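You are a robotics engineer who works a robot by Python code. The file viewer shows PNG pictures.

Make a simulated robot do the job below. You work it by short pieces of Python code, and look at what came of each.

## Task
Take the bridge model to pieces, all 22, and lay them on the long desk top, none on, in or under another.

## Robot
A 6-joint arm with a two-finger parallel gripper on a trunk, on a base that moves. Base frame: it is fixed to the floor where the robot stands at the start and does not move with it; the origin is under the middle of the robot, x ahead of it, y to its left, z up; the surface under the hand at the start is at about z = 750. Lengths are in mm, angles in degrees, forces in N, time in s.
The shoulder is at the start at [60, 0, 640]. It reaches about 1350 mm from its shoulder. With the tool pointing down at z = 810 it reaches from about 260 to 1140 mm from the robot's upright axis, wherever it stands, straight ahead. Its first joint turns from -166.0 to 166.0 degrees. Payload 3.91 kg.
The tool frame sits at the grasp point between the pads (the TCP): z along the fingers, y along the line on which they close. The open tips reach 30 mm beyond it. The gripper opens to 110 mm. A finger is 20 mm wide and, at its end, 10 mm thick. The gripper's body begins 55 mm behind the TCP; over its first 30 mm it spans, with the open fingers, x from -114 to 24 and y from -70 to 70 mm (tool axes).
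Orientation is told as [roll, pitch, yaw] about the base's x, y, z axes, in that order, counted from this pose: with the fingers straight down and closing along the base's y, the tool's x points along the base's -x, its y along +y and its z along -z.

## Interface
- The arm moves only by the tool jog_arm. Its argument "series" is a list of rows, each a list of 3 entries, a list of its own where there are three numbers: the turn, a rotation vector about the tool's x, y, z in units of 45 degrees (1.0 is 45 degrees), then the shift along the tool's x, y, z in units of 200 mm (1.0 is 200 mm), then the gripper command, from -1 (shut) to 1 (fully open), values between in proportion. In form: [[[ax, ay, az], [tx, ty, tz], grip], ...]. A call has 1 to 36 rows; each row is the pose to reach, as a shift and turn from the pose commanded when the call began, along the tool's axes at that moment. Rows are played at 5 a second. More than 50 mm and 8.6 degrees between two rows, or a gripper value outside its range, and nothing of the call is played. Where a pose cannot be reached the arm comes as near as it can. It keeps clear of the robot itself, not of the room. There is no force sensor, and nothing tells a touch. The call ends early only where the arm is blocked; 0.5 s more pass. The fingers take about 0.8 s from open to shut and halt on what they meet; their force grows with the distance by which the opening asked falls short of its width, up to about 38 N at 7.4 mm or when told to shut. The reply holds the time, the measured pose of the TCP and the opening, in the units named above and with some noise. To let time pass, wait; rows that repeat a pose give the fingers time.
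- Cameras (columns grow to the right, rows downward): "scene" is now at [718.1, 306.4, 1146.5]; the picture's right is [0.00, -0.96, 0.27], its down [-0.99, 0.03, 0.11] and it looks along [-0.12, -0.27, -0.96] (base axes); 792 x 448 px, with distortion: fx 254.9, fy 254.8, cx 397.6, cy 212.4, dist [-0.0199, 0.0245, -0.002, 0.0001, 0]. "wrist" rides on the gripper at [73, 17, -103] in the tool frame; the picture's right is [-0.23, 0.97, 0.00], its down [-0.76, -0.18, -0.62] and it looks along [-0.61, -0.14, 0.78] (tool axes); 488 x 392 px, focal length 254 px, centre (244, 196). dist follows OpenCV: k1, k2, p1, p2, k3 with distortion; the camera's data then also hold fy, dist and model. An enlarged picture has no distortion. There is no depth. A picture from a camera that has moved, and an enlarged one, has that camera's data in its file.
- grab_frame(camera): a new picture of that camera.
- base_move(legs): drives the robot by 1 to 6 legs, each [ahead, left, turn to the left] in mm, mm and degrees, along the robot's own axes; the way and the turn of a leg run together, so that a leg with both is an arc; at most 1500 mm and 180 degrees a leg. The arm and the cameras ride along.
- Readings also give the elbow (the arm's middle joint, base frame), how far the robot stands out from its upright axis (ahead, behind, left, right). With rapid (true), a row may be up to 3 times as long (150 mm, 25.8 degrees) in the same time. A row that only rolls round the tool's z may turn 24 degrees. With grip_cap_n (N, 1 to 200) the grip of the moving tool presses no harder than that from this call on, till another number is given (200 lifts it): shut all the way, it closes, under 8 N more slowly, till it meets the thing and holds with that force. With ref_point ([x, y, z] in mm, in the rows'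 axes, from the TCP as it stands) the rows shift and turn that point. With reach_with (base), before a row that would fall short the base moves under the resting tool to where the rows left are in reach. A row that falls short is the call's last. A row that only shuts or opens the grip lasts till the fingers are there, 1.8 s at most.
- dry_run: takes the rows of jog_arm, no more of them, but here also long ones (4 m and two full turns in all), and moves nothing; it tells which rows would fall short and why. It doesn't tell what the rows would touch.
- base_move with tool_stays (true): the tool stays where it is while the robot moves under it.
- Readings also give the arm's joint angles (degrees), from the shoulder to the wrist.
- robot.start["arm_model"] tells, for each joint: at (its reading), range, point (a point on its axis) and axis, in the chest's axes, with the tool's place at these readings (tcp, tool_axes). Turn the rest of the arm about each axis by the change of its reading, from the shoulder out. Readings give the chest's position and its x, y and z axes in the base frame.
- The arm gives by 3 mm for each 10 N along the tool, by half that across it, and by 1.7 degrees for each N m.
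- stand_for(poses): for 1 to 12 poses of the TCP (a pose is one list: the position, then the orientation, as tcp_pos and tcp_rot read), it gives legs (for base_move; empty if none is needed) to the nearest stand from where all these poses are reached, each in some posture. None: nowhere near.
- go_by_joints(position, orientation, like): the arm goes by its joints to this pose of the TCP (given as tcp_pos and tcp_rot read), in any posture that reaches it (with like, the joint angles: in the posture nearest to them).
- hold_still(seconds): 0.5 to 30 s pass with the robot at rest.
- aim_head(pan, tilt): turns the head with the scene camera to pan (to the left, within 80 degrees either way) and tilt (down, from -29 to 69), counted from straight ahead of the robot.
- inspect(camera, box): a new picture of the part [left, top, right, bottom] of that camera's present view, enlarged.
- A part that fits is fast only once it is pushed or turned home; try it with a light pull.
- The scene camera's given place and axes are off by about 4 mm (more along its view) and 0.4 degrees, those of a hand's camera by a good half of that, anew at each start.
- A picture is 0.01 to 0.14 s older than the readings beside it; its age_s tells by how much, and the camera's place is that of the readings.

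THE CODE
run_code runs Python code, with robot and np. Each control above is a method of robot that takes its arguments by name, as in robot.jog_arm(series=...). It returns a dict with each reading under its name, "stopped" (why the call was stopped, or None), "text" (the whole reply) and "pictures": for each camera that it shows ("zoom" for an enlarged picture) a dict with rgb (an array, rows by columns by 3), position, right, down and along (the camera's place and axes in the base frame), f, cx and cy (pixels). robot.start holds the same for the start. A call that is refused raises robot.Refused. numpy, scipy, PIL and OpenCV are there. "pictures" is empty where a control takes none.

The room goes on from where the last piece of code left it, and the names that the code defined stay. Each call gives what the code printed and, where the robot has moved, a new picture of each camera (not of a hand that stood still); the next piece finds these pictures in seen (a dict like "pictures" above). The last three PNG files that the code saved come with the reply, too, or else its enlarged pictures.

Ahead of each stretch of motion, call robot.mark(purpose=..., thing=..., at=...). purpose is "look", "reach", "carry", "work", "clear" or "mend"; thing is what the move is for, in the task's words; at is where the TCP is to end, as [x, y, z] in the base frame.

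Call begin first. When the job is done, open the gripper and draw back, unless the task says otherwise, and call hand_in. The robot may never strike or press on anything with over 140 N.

Request:
begin()

```text
The code runs in /workdir/runs/start0.
t: 0.0
tcp_pos: [620.3, 332.5, 1106.3]
tcp_rot: [0.0, 0.1, 0.1]
grip_width: 110.0
joint angles: [-30.8, 5.6, 0.0, 79.9, -0.1, 94.4, 30.8]
elbow: [148.9, 54.0, 1224.0]
robot x, y, heading: [2.3, -0.8, -0.0]
stands out: [741.0, 305.0, 402.0, 305.0]
chest position: [61.6, 1.9, 640.0]
chest axes: [[1.0, 0.0, -0.0031], [0.0, 1.0, -0.0013], [0.0031, 0.0013, 1.0]]
head pan, tilt: [-15.7, 6.6]
at 0 s; pictures: scene, wrist
```

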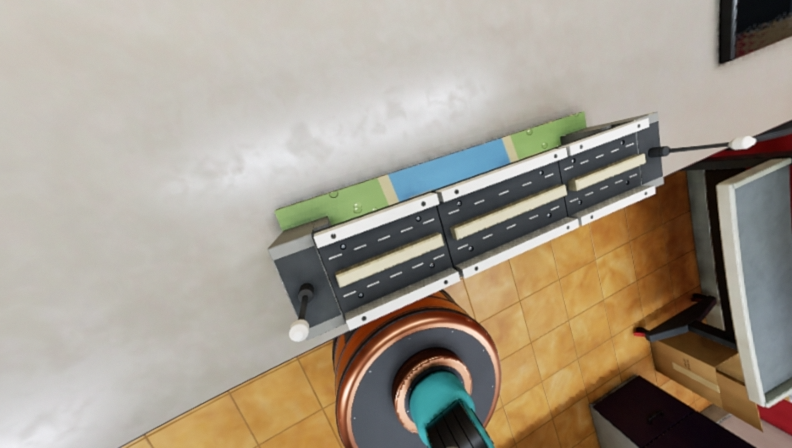

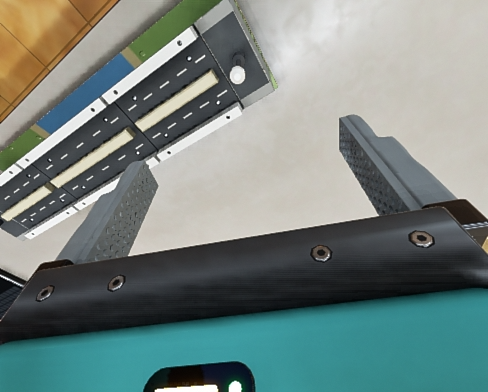

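```python
import pprint
s=robot.start
for k,v in s.items():
    if k=='pictures':
        for c,p in v.items():
            print(c,{a:(b.shape if a=='rgb' else b) for a,b in p.items()})
    else:
        print(k, v)
print([m for m in dir(robot) if not m.startswith('_')])
r=robot.inspect(camera='scene',box=[250,80,520,360])
r2=robot.inspect(camera='scene',box=[480,80,792,280])
r3=robot.inspect(camera='wrist',box=[0,0,300,250])
print({a:(b.shape if a=='rgb' else b) for a,b in r['pictures']['zoom'].items()})
```

```text
stopped None
text t: 0.0
tcp_pos: [620.3, 332.5, 1106.3]
tcp_rot: [0.0, 0.1, 0.1]
grip_width: 110.0
joint angles: [-30.8, 5.6, 0.0, 79.9, -0.1, 94.4, 30.8]
elbow: [148.9, 54.0, 1224.0]
robot x, y, heading: [2.3, -0.8, -0.0]
stands out: [741.0, 305.0, 402.0, 305.0]
chest position: [61.6, 1.9, 640.0]
chest axes: [[1.0, 0.0, -0.0031], [0.0, 1.0, -0.0013], [0.0031, 0.0013, 1.0]]
head pan, tilt: [-15.7, 6.6]
t 0.0
tcp_pos [620.3, 332.5, 1106.3]
tcp_rot [0.0, 0.1, 0.1]
grip_width 110.0
joint angles [-30.8, 5.6, 0.0, 79.9, -0.1, 94.4, 30.8]
elbow [148.9, 54.0, 1224.0]
robot x, y, heading [2.3, -0.8, -0.0]
stands out [741.0, 305.0, 402.0, 305.0]
chest position [61.6, 1.9, 640.0]
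chest axes [[1.0, 0.0, -0.0031], [0.0, 1.0, -0.0013], [0.0031, 0.0013, 1.0]]
head pan, tilt [-15.7, 6.6]
scene {'position': array([ 718.1,  306.4, 1146.5]), 'right': array([ 2.000e-04, -9.625e-01,  2.711e-01]), 'down': array([-0.9933,  0.031 ,  0.111 ]), 'along': array([-0.1153, -0.2693, -0.9561]), 'f': 254.9, 'cx': 397.6, 'cy': 212.4, 'fy': 254.8, 'dist': array([-0.0199,  0.0245, -0.002 ,  0.0001,  0.    ]), 'model': 'radial', 'age_s': 0.029, 'rgb': (448, 792, 3)}
wrist {'position': array([ 546. ,  350.5, 1208.1]), 'right': array([ 0.228 ,  0.9736, -0.0012]), 'down': array([ 0.7629, -0.1778,  0.6216]), 'along': array([ 0.6051, -0.1426, -0.7833]), 'f': 254.2, 'cx': 244.0, 'cy': 196.0, 'age_s': 0.034, 'rgb': (392, 488, 3)}
arm_model {'at': [-30.76, 5.58, 0.0, 79.93, -0.05, 94.38, 30.76], 'range': [[-164.0, 164.0], [-84.0, 118.0], [0.0, 0.0], [2.0, 147.0], [-164.0, 164.0], [-115.0, 115.0], [-172.0, 172.0]], 'point': [[-1.5, -0.6, -149.3], [-2.0, -0.8, 0.7], [12.3, 7.8, 177.8], [85.3, 51.4, 586.5], [232.0, 138.8, 646.9], [550.7, 328.5, 677.3], [551.0, 328.6, 607.3]], 'axis': [[0.0031, 0.0013, -1.0], [-0.5114, 0.8593, -0.0005], [0.0, 0.0, 0.0], [-0.5114, 0.8593, -0.0005], [0.8564, 0.5097, 0.0816], [-0.5113, 0.8594, -0.0014], [0.0052, 0.0015, -1.0]], 'slides': [False, False, False, False, False, False, False], 'tcp': [551.7, 328.8, 472.3], 'tool_axes': [[-1.0, 0.0001, -0.0052], [0.0, 1.0, 0.0015], [0.0052, 0.0015, -1.0]]}
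['Refused', 'start']
{'position': array([ 718.1,  306.4, 1146.5]), 'right': array([ 2.000e-04, -9.625e-01,  2.711e-01]), 'down': array([-0.9933,  0.031 ,  0.111 ]), 'along': array([-0.1153, -0.2693, -0.9561]), 'f': 405.1, 'cx': 415.9, 'cy': 210.5, 'age_s': 0.029, 'rgb': (447, 792, 3)}
at 0 s; pictures: 002_zoom.png, 003_zoom.png, 004_zoom.png
```

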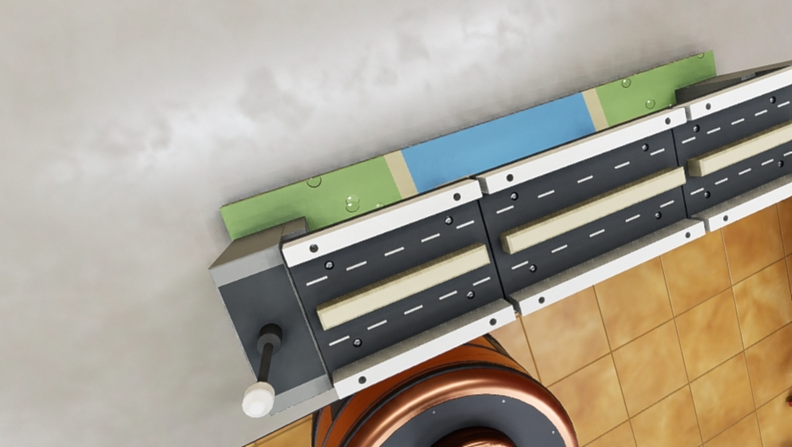

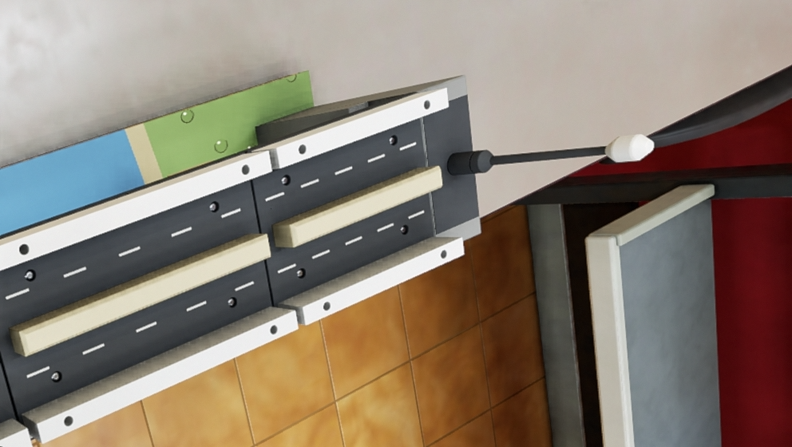

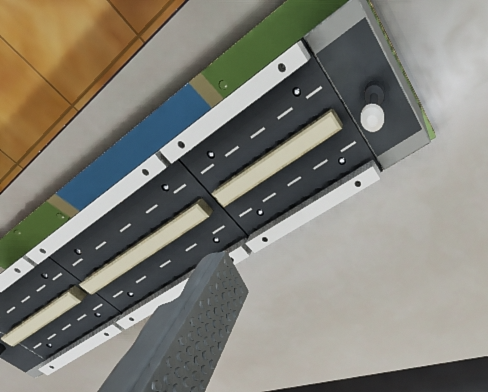

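```python
import cv2, pickle, os
from PIL import Image
from scipy.spatial.transform import Rotation as Rot
def save(p,name,scale=1):
    im=Image.fromarray(p['rgb'] if isinstance(p,dict) else p)
    if scale!=1: im=im.resize((int(im.width*scale),int(im.height*scale)),Image.LANCZOS)
    im.save(name)
def ray(p,u,v):
    if 'dist' in p and p.get('dist') is not None:
        K=np.array([[p['f'],0,p['cx']],[0,p.get('fy',p['f']),p['cy']],[0,0,1.]])
        x,y=cv2.undistortPoints(np.array([[[u,v]]],float),K,np.array(p['dist'],float))[0,0]
    else:
        x=(u-p['cx'])/p['f'];y=(v-p['cy'])/p['f']
    d=np.array(p['along'])+x*np.array(p['right'])+y*np.array(p['down'])
    return np.array(p['position'],float),d/np.linalg.norm(d)
def onz(p,u,v,z):
    o,d=ray(p,u,v); return o+d*(z-o[2])/d[2]
def proj(p,P):
    P=np.atleast_2d(np.array(P,float))-np.array(p['position'])
    c=np.stack([P@p['right'],P@p['down'],P@p['along']],1)
    x=c[:,0]/c[:,2];y=c[:,1]/c[:,2]
    if 'dist' in p and p.get('dist') is not None:
        k1,k2,p1,p2,k3=p['dist'];r2=x*x+y*y
        k=1+k1*r2+k2*r2**2+k3*r2**3
        x,y=x*k+2*p1*x*y+p2*(r2+2*x*x), y*k+p1*(r2+2*y*y)+2*p2*x*y
    return np.stack([p['cx']+p['f']*x,p['cy']+p.get('fy',p['f'])*y],1)
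def tri(obs):
    A=np.zeros((3,3));b=np.zeros(3);R=[]
    for p,u,v in obs:
        o,d=ray(p,u,v);M=np.eye(3)-np.outer(d,d);A+=M;b+=M@o;R.append((o,M))
    X=np.linalg.solve(A,b)
    return X,[round(float(np.linalg.norm(M@(X-o))),1) for o,M in R]
S0=robot.start['pictures']['scene'];W0=robot.start['pictures']['wrist']
Z1=r['pictures']['zoom'];Z2=r2['pictures']['zoom'];Z3=r3['pictures']['zoom']
robot.mark(purpose='look',thing='the long desk top',at=[620,332,1106])
a=robot.aim_head(pan=35,tilt=-25)
print(a['text'])
HA=a['pictures']['scene'] if a['pictures'] else robot.grab_frame(camera='scene')['pictures']['scene']
save(HA,'ha.png')
print({k:v for k,v in HA.items() if k!='rgb'})
```

```text
t: 1.6
tcp_pos: [620.5, 332.7, 1106.3]
tcp_rot: [0.0, 0.1, 0.1]
grip_width: 110.0
joint angles: [-30.8, 5.6, 0.0, 79.9, -0.1, 94.5, 30.8]
elbow: [150.6, 52.9, 1229.7]
robot x, y, heading: [2.3, -0.8, -0.0]
stands out: [778.0, 305.0, 404.0, 305.0]
chest position: [61.6, 1.9, 640.0]
chest axes: [[1.0, 0.0, -0.0031], [0.0, 1.0, -0.0013], [0.0031, 0.0013, 1.0]]
head pan, tilt: [35.0, -25.1]
{'position': array([ 765.3,  373.2, 1177.1]), 'right': array([-0.0013, -0.8203, -0.5719]), 'down': array([-0.9066,  0.2423, -0.3455]), 'along': array([ 0.422,  0.518, -0.744]), 'f': 254.9, 'cx': 397.6, 'cy': 212.4, 'fy': 254.8, 'dist': array([-0.0199,  0.0245, -0.002 ,  0.0001,  0.    ]), 'model': 'radial', 'age_s': 0.025}
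at 2 s; pictures: scene, wrist, ha.png
```

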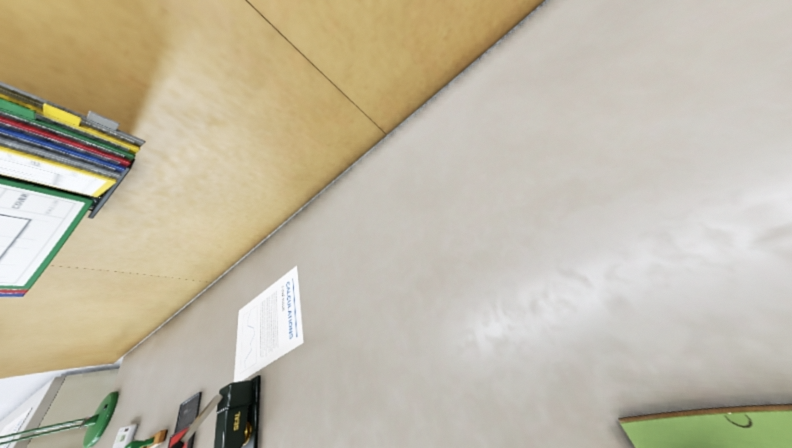

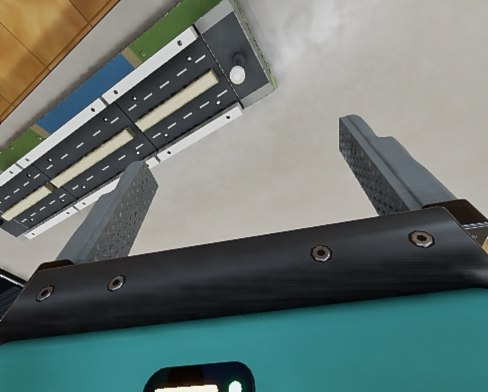

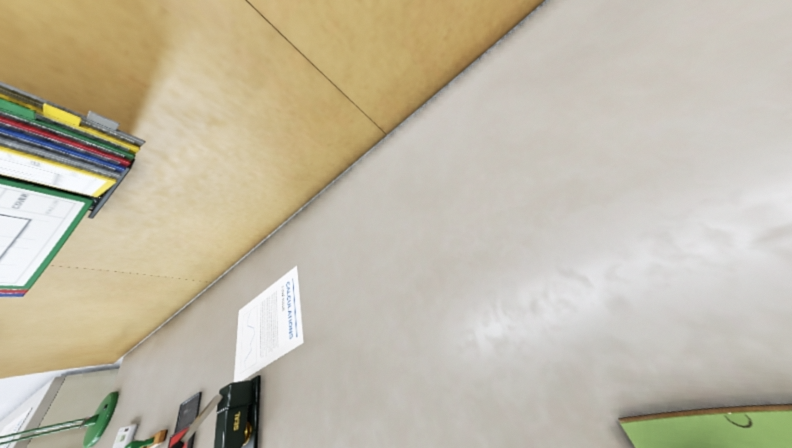

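```python
robot.mark(purpose='look',thing='the long desk top',at=[620,332,1106])
a=robot.aim_head(pan=-35,tilt=-10)
HB=a['pictures']['scene']
print(a['text'])
print({k:v for k,v in HB.items() if k!='rgb'})
def ortho(ps,z,xr,yr,res=2.0):
    xs=np.arange(xr[1],xr[0],-res);ys=np.arange(yr[1],yr[0],-res)
    X,Y=np.meshgrid(xs,ys,indexing='ij')
    P=np.stack([X.ravel(),Y.ravel(),np.full(X.size,z)],1)
    out=np.zeros(X.shape+(3,),np.uint8);best=np.full(X.shape,-1.)
    for p in ps:
        uv=proj(p,P);D=P-p['position'];c=(D@p['along'])/np.linalg.norm(D,axis=1)
        h,w=p['rgb'].shape[:2]
        ok=(c>0.4)&(uv[:,0]>=0)&(uv[:,0]<w-1)&(uv[:,1]>=0)&(uv[:,1]<h-1)
        im=cv2.remap(p['rgb'],uv[:,0].reshape(X.shape).astype('f4'),uv[:,1].reshape(X.shape).astype('f4'),cv2.INTER_CUBIC)
        sc=np.where(ok,c,-1).reshape(X.shape);m=sc>best
        out[m]=im[m];best[m]=sc[m]
    return out
def grid(im,xr,yr,res,step=100):
    im=im.copy()
    for x in range(int(np.ceil(xr[0]/step)*step),int(xr[1]),step):
        v=int(round((xr[1]-x)/res));cv2.line(im,(0,v),(im.shape[1],v),(255,0,0),1);cv2.putText(im,str(x),(2,v-2),0,0.4,(255,0,0),1)
    for y in range(int(np.ceil(yr[0]/step)*step),int(yr[1]),step):
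        u=int(round((yr[1]-y)/res));cv2.line(im,(u,0),(u,im.shape[0]),(0,0,255),1);cv2.putText(im,str(y),(u+2,12),0,0.4,(0,0,255),1)
    return im
xr=(200,1400);yr=(-1100,1400)
save(grid(ortho([S0,HA,HB],750,xr,yr,2),xr,yr,2),'o.png')
```

```text
Traceback (most recent call last):
  File "code3", line 3, in <module>
    HB=a['pictures']['scene']
       ~~~~~~~~~~~~~^^^^^^^^^
KeyError: 'scene'
at 3 s; pictures: scene, wrist
```

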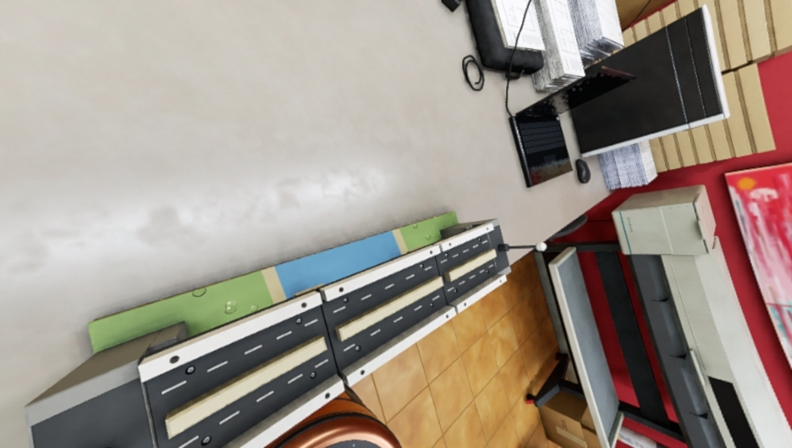

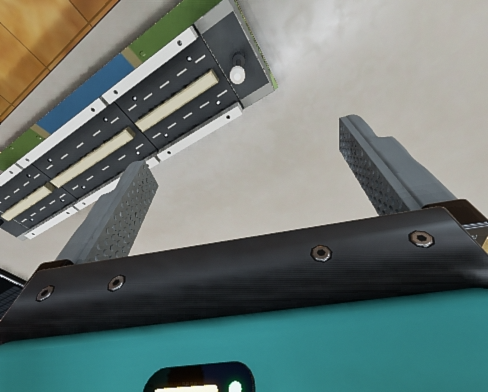

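```python
HB=seen['scene']
print({k:v for k,v in HB.items() if k!='rgb'})
def ortho(ps,z,xr,yr,res=2.0):
    xs=np.arange(xr[1],xr[0],-res);ys=np.arange(yr[1],yr[0],-res)
    X,Y=np.meshgrid(xs,ys,indexing='ij')
    P=np.stack([X.ravel(),Y.ravel(),np.full(X.size,z)],1)
    out=np.zeros(X.shape+(3,),np.uint8);best=np.full(X.shape,-1.)
    for p in ps:
        uv=proj(p,P);D=P-p['position'];c=(D@p['along'])/np.linalg.norm(D,axis=1)
        h,w=p['rgb'].shape[:2]
        ok=(c>0.4)&(uv[:,0]>=0)&(uv[:,0]<w-1)&(uv[:,1]>=0)&(uv[:,1]<h-1)
        im=cv2.remap(p['rgb'],uv[:,0].reshape(X.shape).astype('f4'),uv[:,1].reshape(X.shape).astype('f4'),cv2.INTER_CUBIC)
        sc=np.where(ok,c,-1).reshape(X.shape);m=sc>best
        out[m]=im[m];best[m]=sc[m]
    return out
def grid(im,xr,yr,res,step=100):
    im=im.copy()
    for x in range(int(np.ceil(xr[0]/step)*step),int(xr[1]),step):
        v=int(round((xr[1]-x)/res));cv2.line(im,(0,v),(im.shape[1],v),(255,0,0),1);cv2.putText(im,str(x),(2,v-2),0,0.4,(255,0,0),1)
    for y in range(int(np.ceil(yr[0]/step)*step),int(yr[1]),step):
        u=int(round((yr[1]-y)/res));cv2.line(im,(u,0),(u,im.shape[0]),(0,0,255),1);cv2.putText(im,str(y),(u+2,12),0,0.4,(0,0,255),1)
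    return im
xr=(200,1400);yr=(-1100,1400)
save(grid(ortho([S0,HA,HB],750,xr,yr,2),xr,yr,2),'o.png')
```

```text
{'position': array([ 744.6,  282.9, 1166.4]), 'right': array([ 0.0011, -0.8186,  0.5744]), 'down': array([-0.9849, -0.1003, -0.1411]), 'along': array([ 0.1731, -0.5656, -0.8063]), 'f': 254.9, 'cx': 397.6, 'cy': 212.4, 'fy': 254.8, 'dist': array([-0.0199,  0.0245, -0.002 ,  0.0001,  0.    ]), 'model': 'radial', 'age_s': 0.043}
at 3 s; pictures: o.png
```

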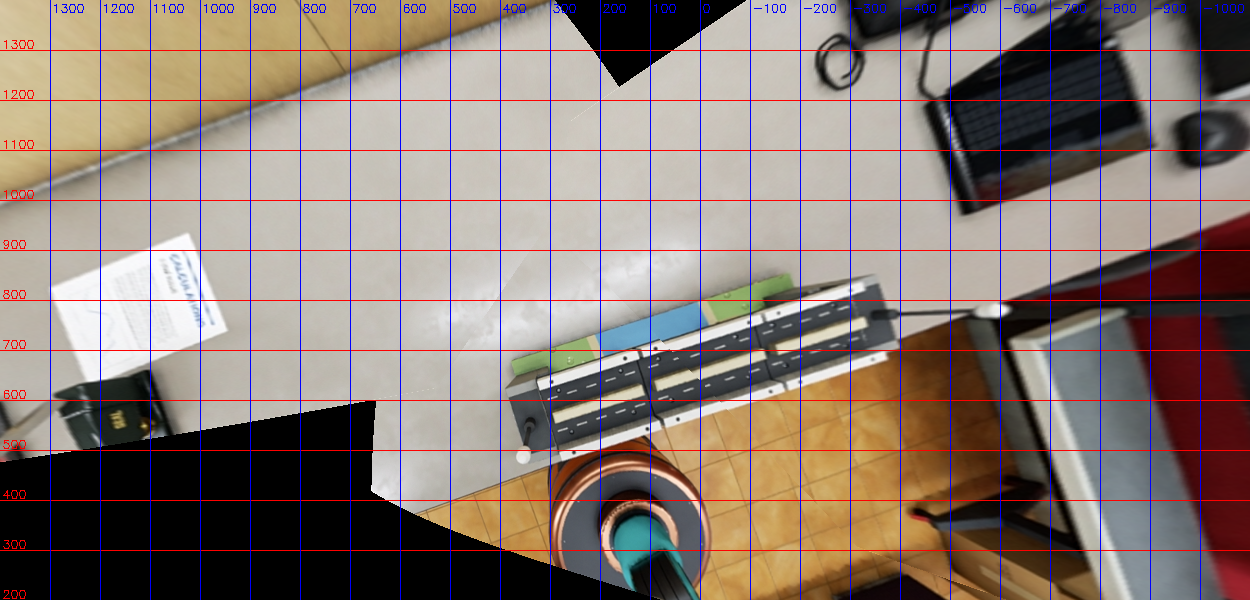

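```python
ZA=robot.inspect(camera='scene',box=[10,270,330,448])['pictures']['zoom']
ZB=robot.inspect(camera='scene',box=[330,200,560,340])['pictures']['zoom']
ZC=robot.inspect(camera='wrist',box=[130,0,290,140])['pictures']['zoom']
```

```text
at 3 s; pictures: 010_zoom.png, 011_zoom.png, 012_zoom.png
```

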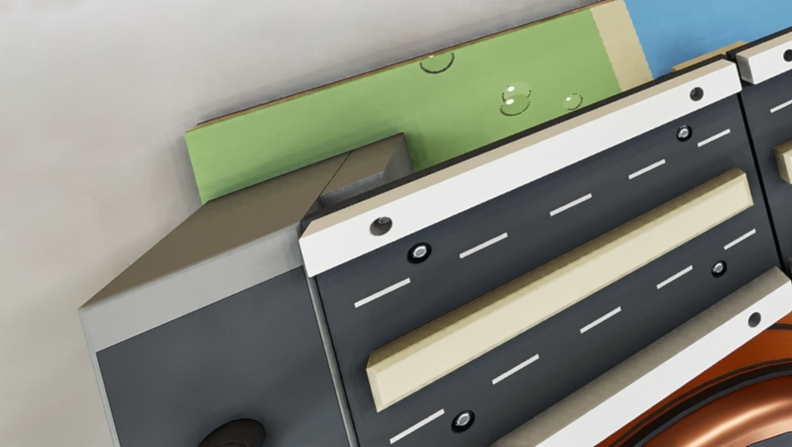

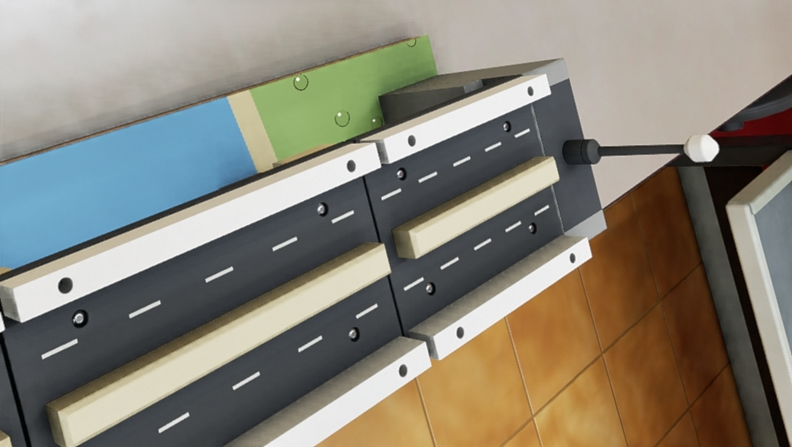

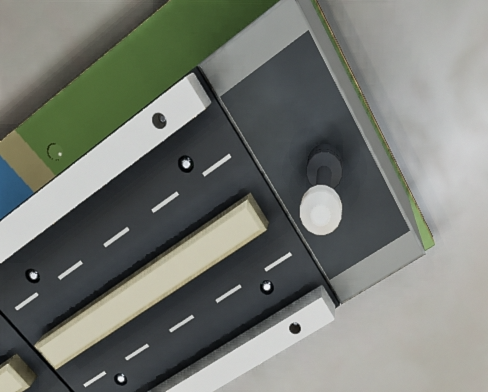

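```python
np.set_printoptions(precision=1,suppress=True,linewidth=150)
F={
'farL_h1':[(Z1,314,247),(ZA,381,225),(ZC,294,328),(Z3,358,184)],
'farL_h2':[(Z1,457,196),(ZA,697,94),(Z3,265,239)],
'nearL_h1':[(Z1,362,380),(ZC,159,120),(Z3,282,67)],
'nearL_h2':[(Z1,493,321),(ZA,754,320),(Z3,181,144)],
'deck_fl':[(Z1,329,265),(ZA,420,252),(ZC,267,286),(Z3,342,160)],
'deck_nl':[(Z1,358,342),(ZA,463,420),(ZC,186,163),(Z3,297,91)],
'deck_fr':[(Z1,449,220),(ZA,684,133),(ZC,121,379),(Z3,260,212)],
'deck_nr':[(Z1,471,294),(ZA,719,268),(ZC,33,275),(Z3,211,154)],
'lampL':[(Z1,258,402),(ZC,321,213)],
'nearM_h1':[(Z1,542,300),(Z3,145,172)],
'nearM_h2':[(Z1,688,235),(ZB,403,370),(Z3,43,251)],
'nearR_h1':[(Z1,725,218),(ZB,460,332),(Z3,21,268)],
'farR_h2':[(Z2,428,104),(ZB,530,91),(Z3,53,367)],
'base_fl':[(Z1,220,207),(ZA,186,131),(ZC,433,246)],
'abut_fl':[(Z1,209,268),(ZA,80,309),(ZC,424,254)],
}
for k,o in F.items():
    print(k,*tri(o))
```

```text
farL_h1 [664.4 300.8 882.4] [0.8, 0.6, 0.2, 0.4]
farL_h2 [695.2 203.2 882.5] [1.0, 0.4, 1.0]
nearL_h1 [570.6 271.2 883.5] [0.5, 0.1, 0.4]
nearL_h2 [601.6 173.8 883.5] [1.0, 0.5, 0.7]
deck_fl [647.8 290.5 864.5] [0.7, 0.2, 0.3, 0.3]
deck_nl [589.6 271.8 865.2] [1.1, 0.4, 0.3, 0.5]
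deck_fr [676.1 202.8 865. ] [1.2, 0.3, 0.7, 0.6]
deck_nr [617.7 184.3 865.4] [1.3, 0.3, 0.7, 0.7]
lampL [603.7 330.2 949. ] [0.2, 0.2]
nearM_h1 [614.6 133.4 884.1] [0.9, 0.9]
nearM_h2 [658.8  -2.7 885.7] [1.0, 0.5, 1.5]
nearR_h1 [671.4 -42.6 884.2] [1.9, 1.9, 3.8]
farR_h2 [ 794.4 -106.3  888.1] [1.6, 1.0, 2.6]
base_fl [679.6 376.9 757.9] [0.7, 0.8, 0.3]
abut_fl [650.6 366.2 864.6] [0.7, 0.8, 0.3]
at 3 s; pictures: none, as the robot has not moved
```

```python
TH=17.8
EW=np.array([np.cos(np.radians(TH)),np.sin(np.radians(TH)),0]);EU=np.array([-EW[1],EW[0],0]);EZ=np.array([0,0,1.])
O=np.array([683.4,80.4,0])
def B(w,u,z): return O+w*EW+u*EU+z*EZ
def toB(P):
    P=np.array(P,float)-O;return np.stack([P@EW,P@EU,P@EZ],-1)
def orthoB(ps,z,wr,ur,res=0.5,step=20,gr=True):
    if isinstance(ps,dict): ps=[ps]
    ws=np.arange(wr[1],wr[0],-res);us=np.arange(ur[1],ur[0],-res)
    X,Y=np.meshgrid(ws,us,indexing='ij')
    P=O+X.reshape(-1,1)*EW+Y.reshape(-1,1)*EU+z*EZ
    out=np.zeros(X.shape+(3,),np.uint8);best=np.full(X.shape,-1.)
    for p in ps:
        uv=proj(p,P);D=P-p['position'];c=(D@p['along'])/np.linalg.norm(D,axis=1)
        h,w=p['rgb'].shape[:2]
        ok=(c>0.3)&(uv[:,0]>=0)&(uv[:,0]<w-1)&(uv[:,1]>=0)&(uv[:,1]<h-1)
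        im=cv2.remap(p['rgb'],uv[:,0].reshape(X.shape).astype('f4'),uv[:,1].reshape(X.shape).astype('f4'),cv2.INTER_CUBIC)
        sc=np.where(ok,c*p['f'],-1).reshape(X.shape);m=sc>best
        out[m]=im[m];best[m]=sc[m]
    if gr:
        ov=out.copy()
        for x in range(int(np.ceil(wr[0]/step)*step),int(wr[1]),step):
            v=int(round((wr[1]-x)/res));cv2.line(ov,(0,v),(out.shape[1],v),(255,0,0),1)
        for y in range(int(np.ceil(ur[0]/step)*step),int(ur[1]),step):
            u=int(round((ur[1]-y)/res));cv2.line(ov,(u,0),(u,out.shape[0]),(0,0,255),1)
        out=cv2.addWeighted(ov,0.35,out,0.65,0)
        for x in range(int(np.ceil(wr[0]/step)*step),int(wr[1]),step):
            v=int(round((wr[1]-x)/res));cv2.putText(out,str(x),(2,v-2),0,0.38,(255,0,0),1)
        for y in range(int(np.ceil(ur[0]/step)*step),int(ur[1]),step):
            u=int(round((ur[1]-y)/res));cv2.putText(out,str(y),(u+2,12),0,0.35,(0,0,255),1)
    return out
for k,o in F.items(): print(k,toB(tri(o)[0]))
a=orthoB([Z1,Z2],883,(-100,100),(-320,320))
b=orthoB([Z1,Z2],865,(-100,100),(-320,320))
save(np.vstack([a,b]),'o1.png')
a=orthoB([Z3,W0],883,(-100,100),(-320,320))
b=orthoB([Z3,W0],757,(-120,120),(-320,320))
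save(np.vstack([a,b]),'o2.png')
```

```text
farL_h1 [ 49.3 215.7 882.4]
farL_h2 [ 48.7 113.3 882.5]
nearL_h1 [-49.1 216.2 883.5]
nearL_h2 [-49.3 114.  883.5]
deck_fl [ 30.4 210.9 864.5]
deck_nl [-30.8 211.  865.2]
deck_fr [ 30.4 118.7 865. ]
deck_nr [-30.8 119.  865.4]
lampL [  0.5 262.2 949. ]
nearM_h1 [-49.3  71.5 884.1]
nearM_h2 [-48.8 -71.6 885.7]
nearR_h1 [ -49.  -113.4  884.2]
farR_h2 [  48.6 -211.7  888.1]
base_fl [ 87.  283.5 757.9]
abut_fl [ 56.1 282.1 864.6]
at 3 s; pictures: o1.png, o2.png
```

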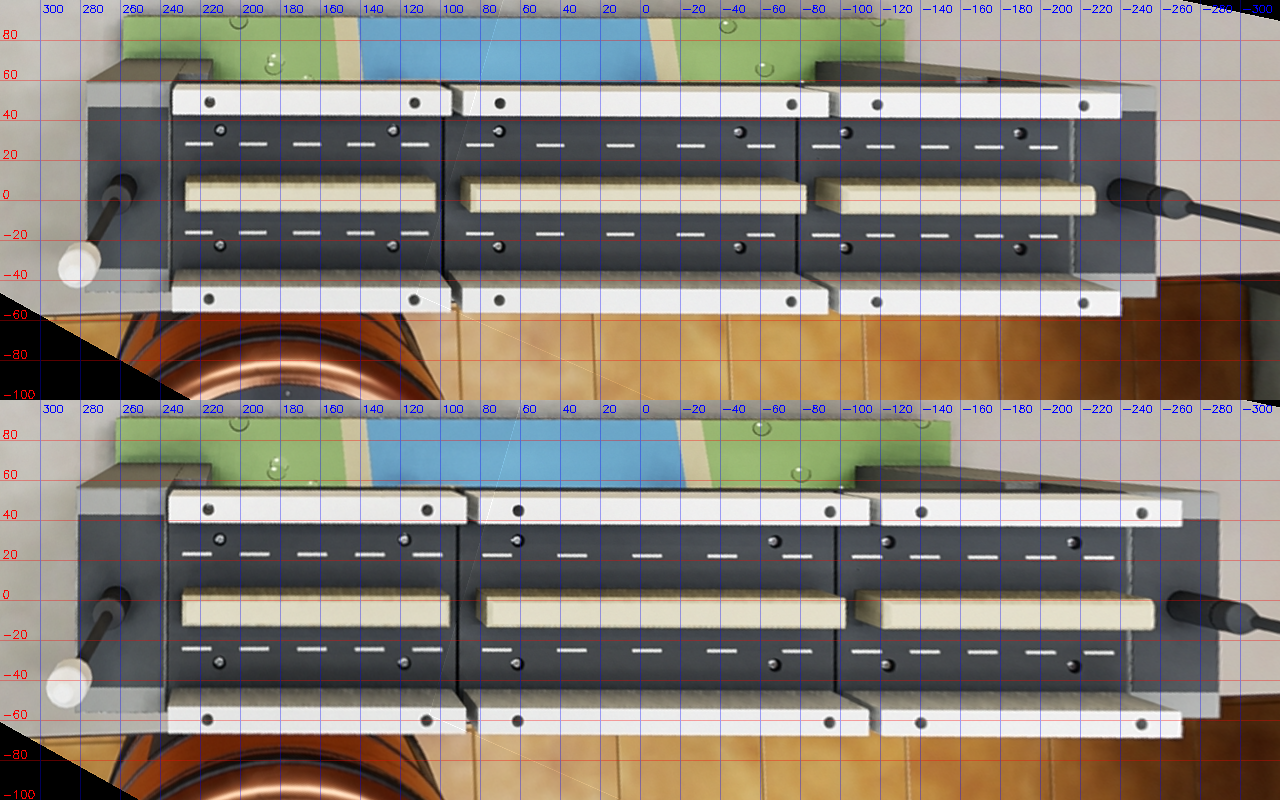

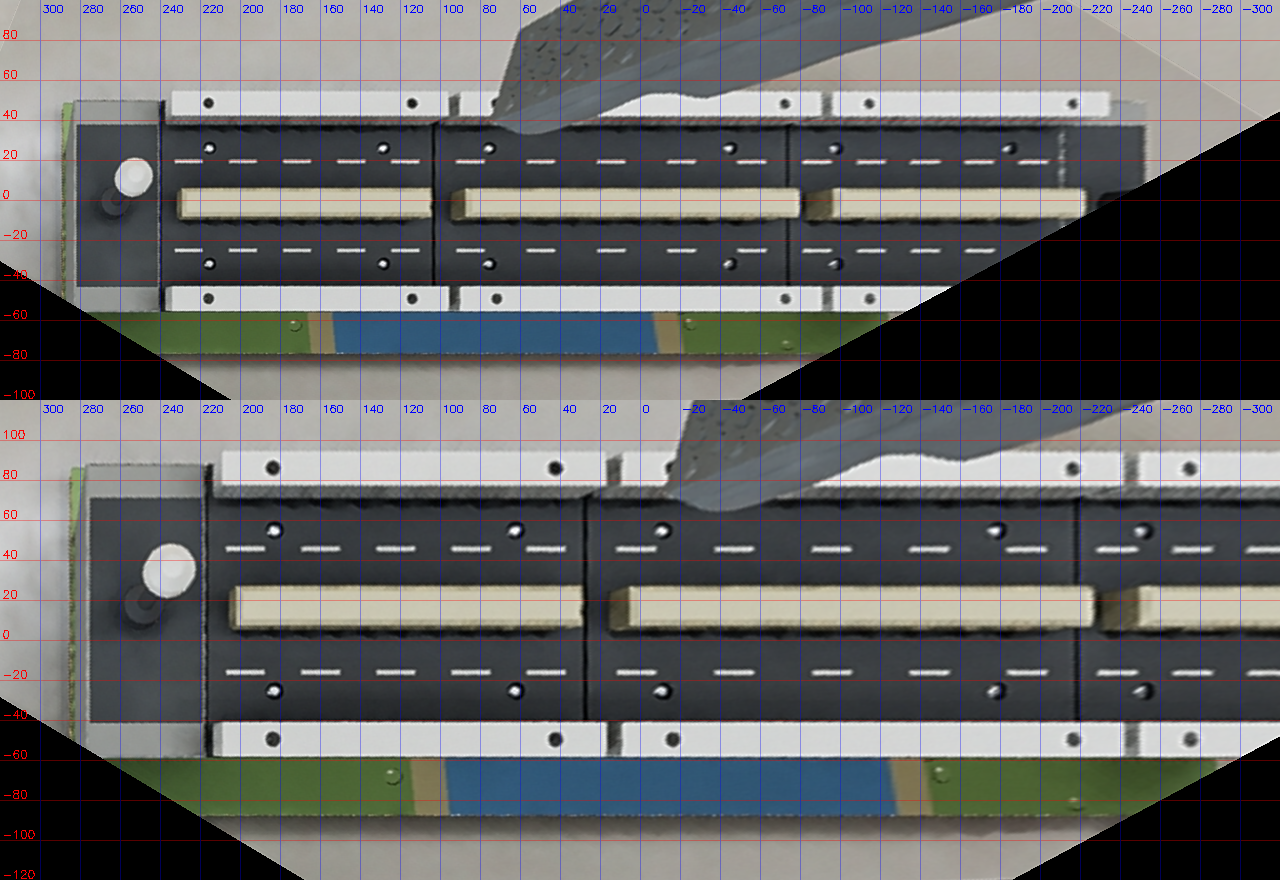

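```python
R0=np.diag([-1.,1,-1])
def RR(rpy): return Rot.from_euler('xyz',rpy,degrees=True).as_matrix()@R0
def rpy(R): return Rot.from_matrix(R@R0).as_euler('xyz',degrees=True)
ZL=robot.inspect(camera='scene',box=[480,222,565,272])['pictures']['zoom']
ZF1=robot.inspect(camera='wrist',box=[310,90,460,230])['pictures']['zoom']
ZF2=robot.inspect(camera='wrist',box=[50,140,200,280])['pictures']['zoom']
Rt=RR([0,0.1,0.1]);Pt=np.array([620.3,332.5,1106.3])
def overlay(p,pts,name,scale=2,lines=None):
    im=cv2.resize(p['rgb'],None,fx=scale,fy=scale,interpolation=cv2.INTER_CUBIC)
    for q in proj(p,pts):
        if np.all(np.abs(q)<5000): cv2.circle(im,(int(round((q[0]+.5)*scale-.5)),int(round((q[1]+.5)*scale-.5))),3,(255,0,0),1)
    if name: save(im,name)
    return im
pts=[Pt+Rt@np.array([x,y,z]) for x in(-10,10) for y in(-55,55,-65,65) for z in (30,0,-30)]
save(np.hstack([overlay(ZF2,pts,None),overlay(ZF1,pts,None)]),'f.png')
save(ZL,'zl.png',1.5)
```

```text
at 3 s; pictures: f.png, zl.png
```

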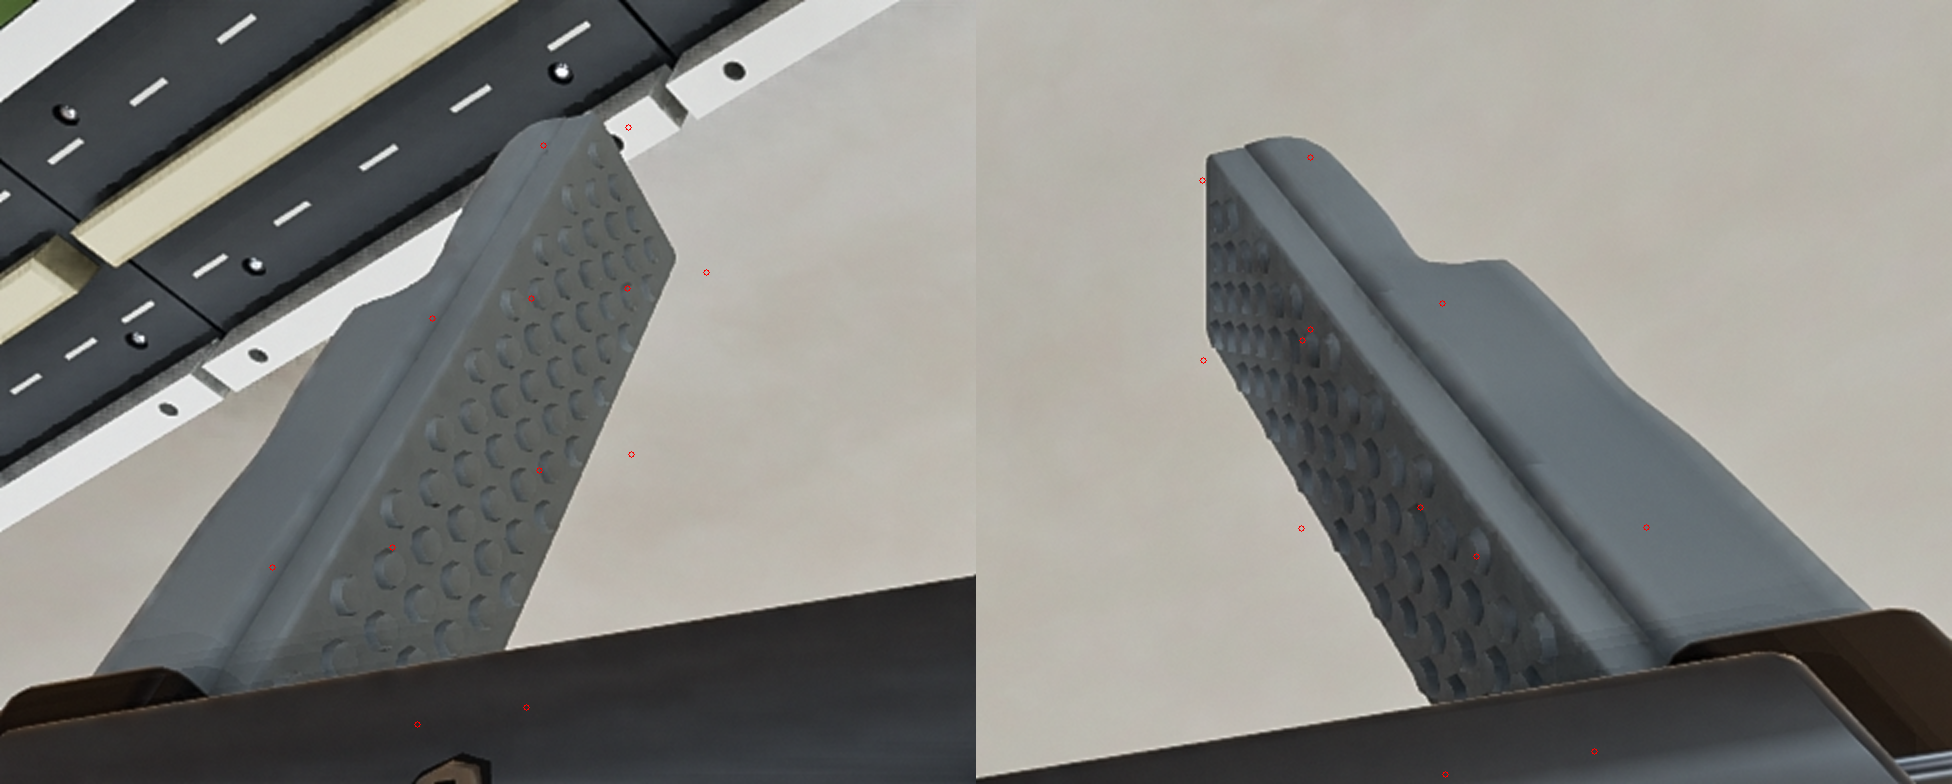

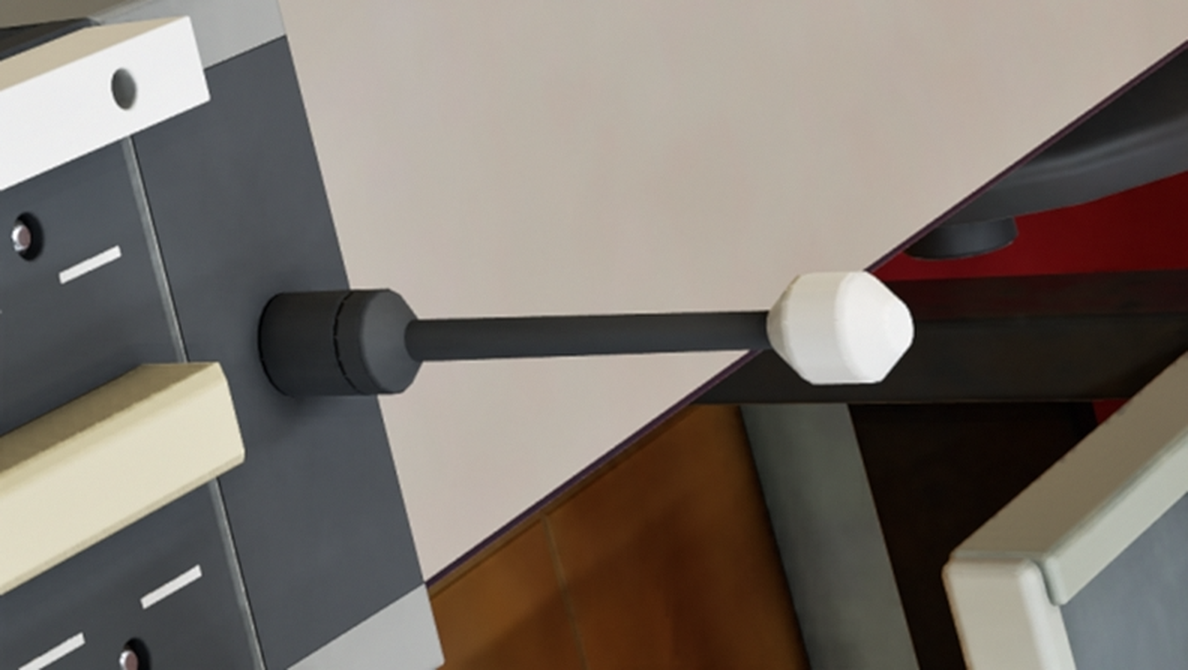

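```python
def onplane(p,u,v,P0,n):
    o,d=ray(p,u,v);return o+d*((P0-o)@n)/(d@n)
ax=B(0,-262,900);n=ax-ZL['position'];n[2]=0;n/=np.linalg.norm(n)
for nm,(u,v) in dict(b1=(280,292),b2=(290,394),s1=(352,290),s2=(360,393),t1=(388,289),t2=(390,393),p1=(500,318),p2=(500,358),l0=(775,330),l1=(802,273),l2=(812,383),l3=(866,271),l4=(872,383),top=(908,330)).items():
    print(nm,toB(onplane(ZL,u/1.5,v/1.5,ax,n)))
from scipy.optimize import least_squares
fo=[(ZF2,297.8,58.3,(10,-55,30)),(ZF2,337.8,128.3,(-10,-55,30)),(ZF1,115.8,78.3,(10,55,30)),(ZF1,115.3,165.3,(-10,55,30))]
def res(x):
    out=[]
    for p,u,v,q in fo:
        pp=dict(p);pp['position']=p['position']+Rt@x
        out+=list(proj(pp,Pt+Rt@np.array(q,float))[0]-[u,v])
    return out
s=least_squares(res,np.zeros(3));print(s.x,s.fun)
print('wrist in tool',Rt.T@(W0['position']-Pt))
```

```text
b1 [   6.4 -263.8  869.6]
b2 [  -8.  -259.8  869.7]
s1 [   6.2 -263.7  881.2]
s2 [  -8.  -259.8  880.9]
t1 [   6.1 -263.7  886.8]
t2 [  -8.1 -259.8  885.6]
p1 [   1.6 -262.4  903.3]
p2 [  -3.7 -261.   902.7]
l0 [  -1.1 -261.7  940.7]
l1 [   5.8 -263.6  945. ]
l2 [  -7.8 -259.9  944.6]
l3 [   5.7 -263.6  953. ]
l4 [  -7.9 -259.8  952.1]
top [  -1.6 -261.6  957.2]
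[-4.3  0.5  3.4] [-0.5 -3.8  1.3  2.  -0.8 -2.5  0.1  4.7]
wrist in tool [  74.4   18.1 -101.7]
at 3 s; pictures: none, as the robot has not moved
```

```python
from scipy.spatial.transform import Slerp
class ST: pass
st=ST(); st.P=np.array([620.4,332.6,1106.3]); st.R=RR([0,0.1,0.1]); st.g=110.; st.last=None
LOG=[]
def G(w): return float(np.clip(w/55.-1,-1,1))
YA=TH-90; YB=TH
def RY(y): return RR([0,0,y])
def rows_of(poses):
    out=[]
    for P,R,g in poses:
        rv=Rot.from_matrix(st.R.T@R).as_rotvec(degrees=True)/45
        t=st.R.T@(np.array(P)-st.P)/200
        out.append([[float(a) for a in rv],[float(a) for a in t],G(g)])
    return out
def play(poses,free=True,**kw):
    """poses: list of (P,R,opening)"""
    assert len(poses)<=36,len(poses)
    r=robot.jog_arm(series=rows_of(poses),**kw)
    st.P,st.R,st.g=np.array(poses[-1][0],float),poses[-1][1],poses[-1][2]
    mP=np.array(r['tcp_pos']);mR=RR(r['tcp_rot'])
    print('t',r['t'],'B',toB(mP),'err',toB(mP)-toB(st.P),'rot',r['tcp_rot'],'grip',r['grip_width'],'stopped',r['stopped'],'n',len(poses))
    if r['stopped']: print(r['text'])
    st.last=r;st.mP=mP;st.mR=mR
    if free and not r['stopped']: st.P=st.P+0.7*(mP-st.P); st.R=st.R@Rot.from_rotvec(0.7*Rot.from_matrix(st.R.T@mR).as_rotvec()).as_matrix()
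    LOG.append(r)
    return r
def curve(pts,rad=40):
    """polyline with rounded corners -> dense points"""
    pts=[np.array(p,float) for p in pts];out=[pts[0]]
    rads=rad if hasattr(rad,'__len__') else [rad]*(len(pts)-2)
    for i in range(1,len(pts)-1):
        a,b,c=pts[i-1],pts[i],pts[i+1];la=np.linalg.norm(a-b);lc=np.linalg.norm(c-b)
        r_=rads[i-1]; r1,r2=(r_ if hasattr(r_,'__len__') else (r_,r_))
        ra=min(r1,la*(1.0 if i==1 else .5));rc=min(r2,lc*(1.0 if i==len(pts)-2 else .5))
        p=b+(a-b)/la*ra;q=b+(c-b)/lc*rc
        for t in np.linspace(0,1,20): out.append((1-t)**2*p+2*t*(1-t)*b+t*t*q)
    out.append(pts[-1]);out=np.array(out)
    keep=np.r_[True,np.linalg.norm(np.diff(out,axis=0),axis=1)>1e-6]
    return out[keep]
def timed(C,v0=12,v1=8,vmax=46,acc=14,nmin=1,slow0=0,slow1=0):
    s=np.r_[0,np.cumsum(np.linalg.norm(np.diff(C,axis=0),axis=1))];L=s[-1]
    ss=np.linspace(0,L,600)
    v=np.minimum(vmax,np.minimum(np.sqrt(v0**2+2*acc*np.maximum(ss-slow0,0)),np.sqrt(v1**2+2*acc*np.maximum(L-ss-slow1,0))))
    T=np.r_[0,np.cumsum(np.diff(ss)/((v[1:]+v[:-1])/2))]
    n=max(nmin,int(np.ceil(T[-1])))
    si=np.interp(np.arange(1,n+1)/n*T[-1],T,ss)
    return np.stack([np.interp(si,s,C[:,k]) for k in range(3)],1),si/L
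def seg(pts,R0_,R1,g0,g1,rad=40,rspan=(0,1),gspan=(0,1),**kw):
    C=curve(pts,rad)
    ang=np.degrees(Rot.from_matrix(R0_.T@R1).magnitude())
    nmin=kw.pop('nmin',1)
    while True:
        P,f=timed(C,nmin=nmin,**kw);n=len(P);tt=np.arange(1,n+1)/n
        # turn is spread evenly in time over the part of the way given by rspan
        t0,t1=np.interp(rspan,np.r_[0,f],np.r_[0,tt])
        a=np.clip((tt-t0)/(t1-t0),0,1);a=0.7*a+0.3*(3*a*a-2*a**3)
        if np.max(np.diff(np.r_[0,a]))*ang<=8.3: break
        nmin=n+1
    rv=Rot.from_matrix(R0_.T@R1).as_rotvec()
    b=np.clip((f-gspan[0])/(gspan[1]-gspan[0]),0,1)
    return [(P[i],R0_@Rot.from_rotvec(rv*a[i]).as_matrix(),g0+(g1-g0)*b[i]) for i in range(n)]
RA=RY(YA);RB=RY(YB)
tgt=B(0,262,1005)
robot.mark(purpose='reach',thing='left lamp of the bridge model',at=[float(a) for a in tgt])
robot.aim_head(pan=0,tilt=25)
ps=seg([st.P,tgt],st.R,RA,110,40)
print(robot.dry_run(series=rows_of(ps))['text'])
r=play(ps)
print(r['text'])
```

```text
every row is in reach
t 8.0 B [  -2.4  261.4 1007.5] err [-2.4 -0.6  2.5] rot [0.1, 0.0, -72.3] grip 40.1 stopped None n 10
t: 8.0
tcp_pos: [601.2, 328.5, 1007.5]
tcp_rot: [0.1, 0.0, -72.3]
grip_width: 40.1
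joint angles: [-31.2, 3.3, 0.0, 93.0, 0.0, 83.5, 103.5]
elbow: [128.2, 40.8, 1227.5]
joints allow a turn about the tool's z of: [60.0, -270.0]
robot x, y, heading: [2.3, -0.8, -0.0]
stands out: [669.0, 305.0, 428.0, 305.0]
chest position: [61.5, 1.9, 640.0]
chest axes: [[1.0, 0.0, -0.0029], [0.0, 1.0, -0.0012], [0.0029, 0.0012, 1.0]]
head pan, tilt: [0.0, 25.0]
at 8 s; pictures: scene, wrist
```

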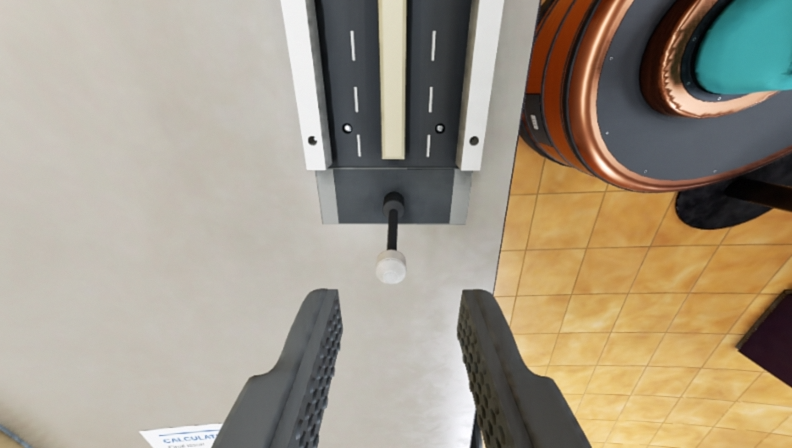

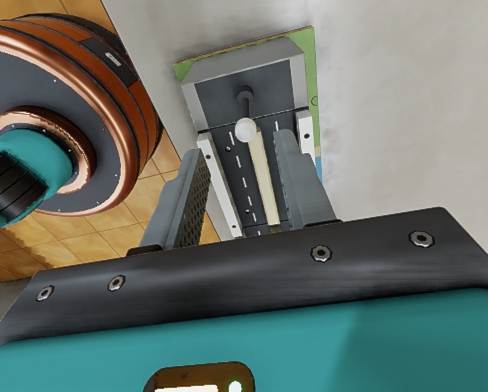

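```python
g=robot.grab_frame(camera='scene');print(g['text'])
S1=g['pictures']['scene']
Y1=robot.inspect(camera='scene',box=[270,90,520,320])['pictures']['zoom']
Y2=robot.inspect(camera='wrist',box=[160,15,340,215])['pictures']['zoom']
Y3=robot.inspect(camera='scene',box=[290,270,510,400])['pictures']['zoom']
for p in (S1,Y1,Y2): print({k:v for k,v in p.items() if k!='rgb'})
save(Y1,'a.png',2);save(Y2,'b.png',3);save(Y3,'c.png',2)
```

```text
taken
{'position': array([ 622.6,  261.7, 1044. ]), 'right': array([-1. , -0.3, -0. ]), 'down': array([-0.3,  0.9,  0.4]), 'along': array([-0.1,  0.4, -0.9]), 'f': 254.9, 'cx': 397.6, 'cy': 212.4, 'fy': 254.8, 'dist': array([-0.,  0., -0.,  0.,  0.]), 'model': 'radial', 'age_s': 0.039}
{'position': array([ 622.6,  261.7, 1044. ]), 'right': array([-1. , -0.3, -0. ]), 'down': array([-0.3,  0.9,  0.4]), 'along': array([-0.1,  0.4, -0.9]), 'f': 493.4, 'cx': 401.0, 'cy': 237.0, 'age_s': 0.039}
{'position': array([ 595.2,  402.8, 1109.4]), 'right': array([1. , 0.1, 0. ]), 'down': array([ 0.1, -0.8,  0.6]), 'along': array([ 0.1, -0.6, -0.8]), 'f': 498.2, 'cx': 232.2, 'cy': 354.8, 'age_s': 0.044}
at 8 s; pictures: a.png, b.png, c.png
```

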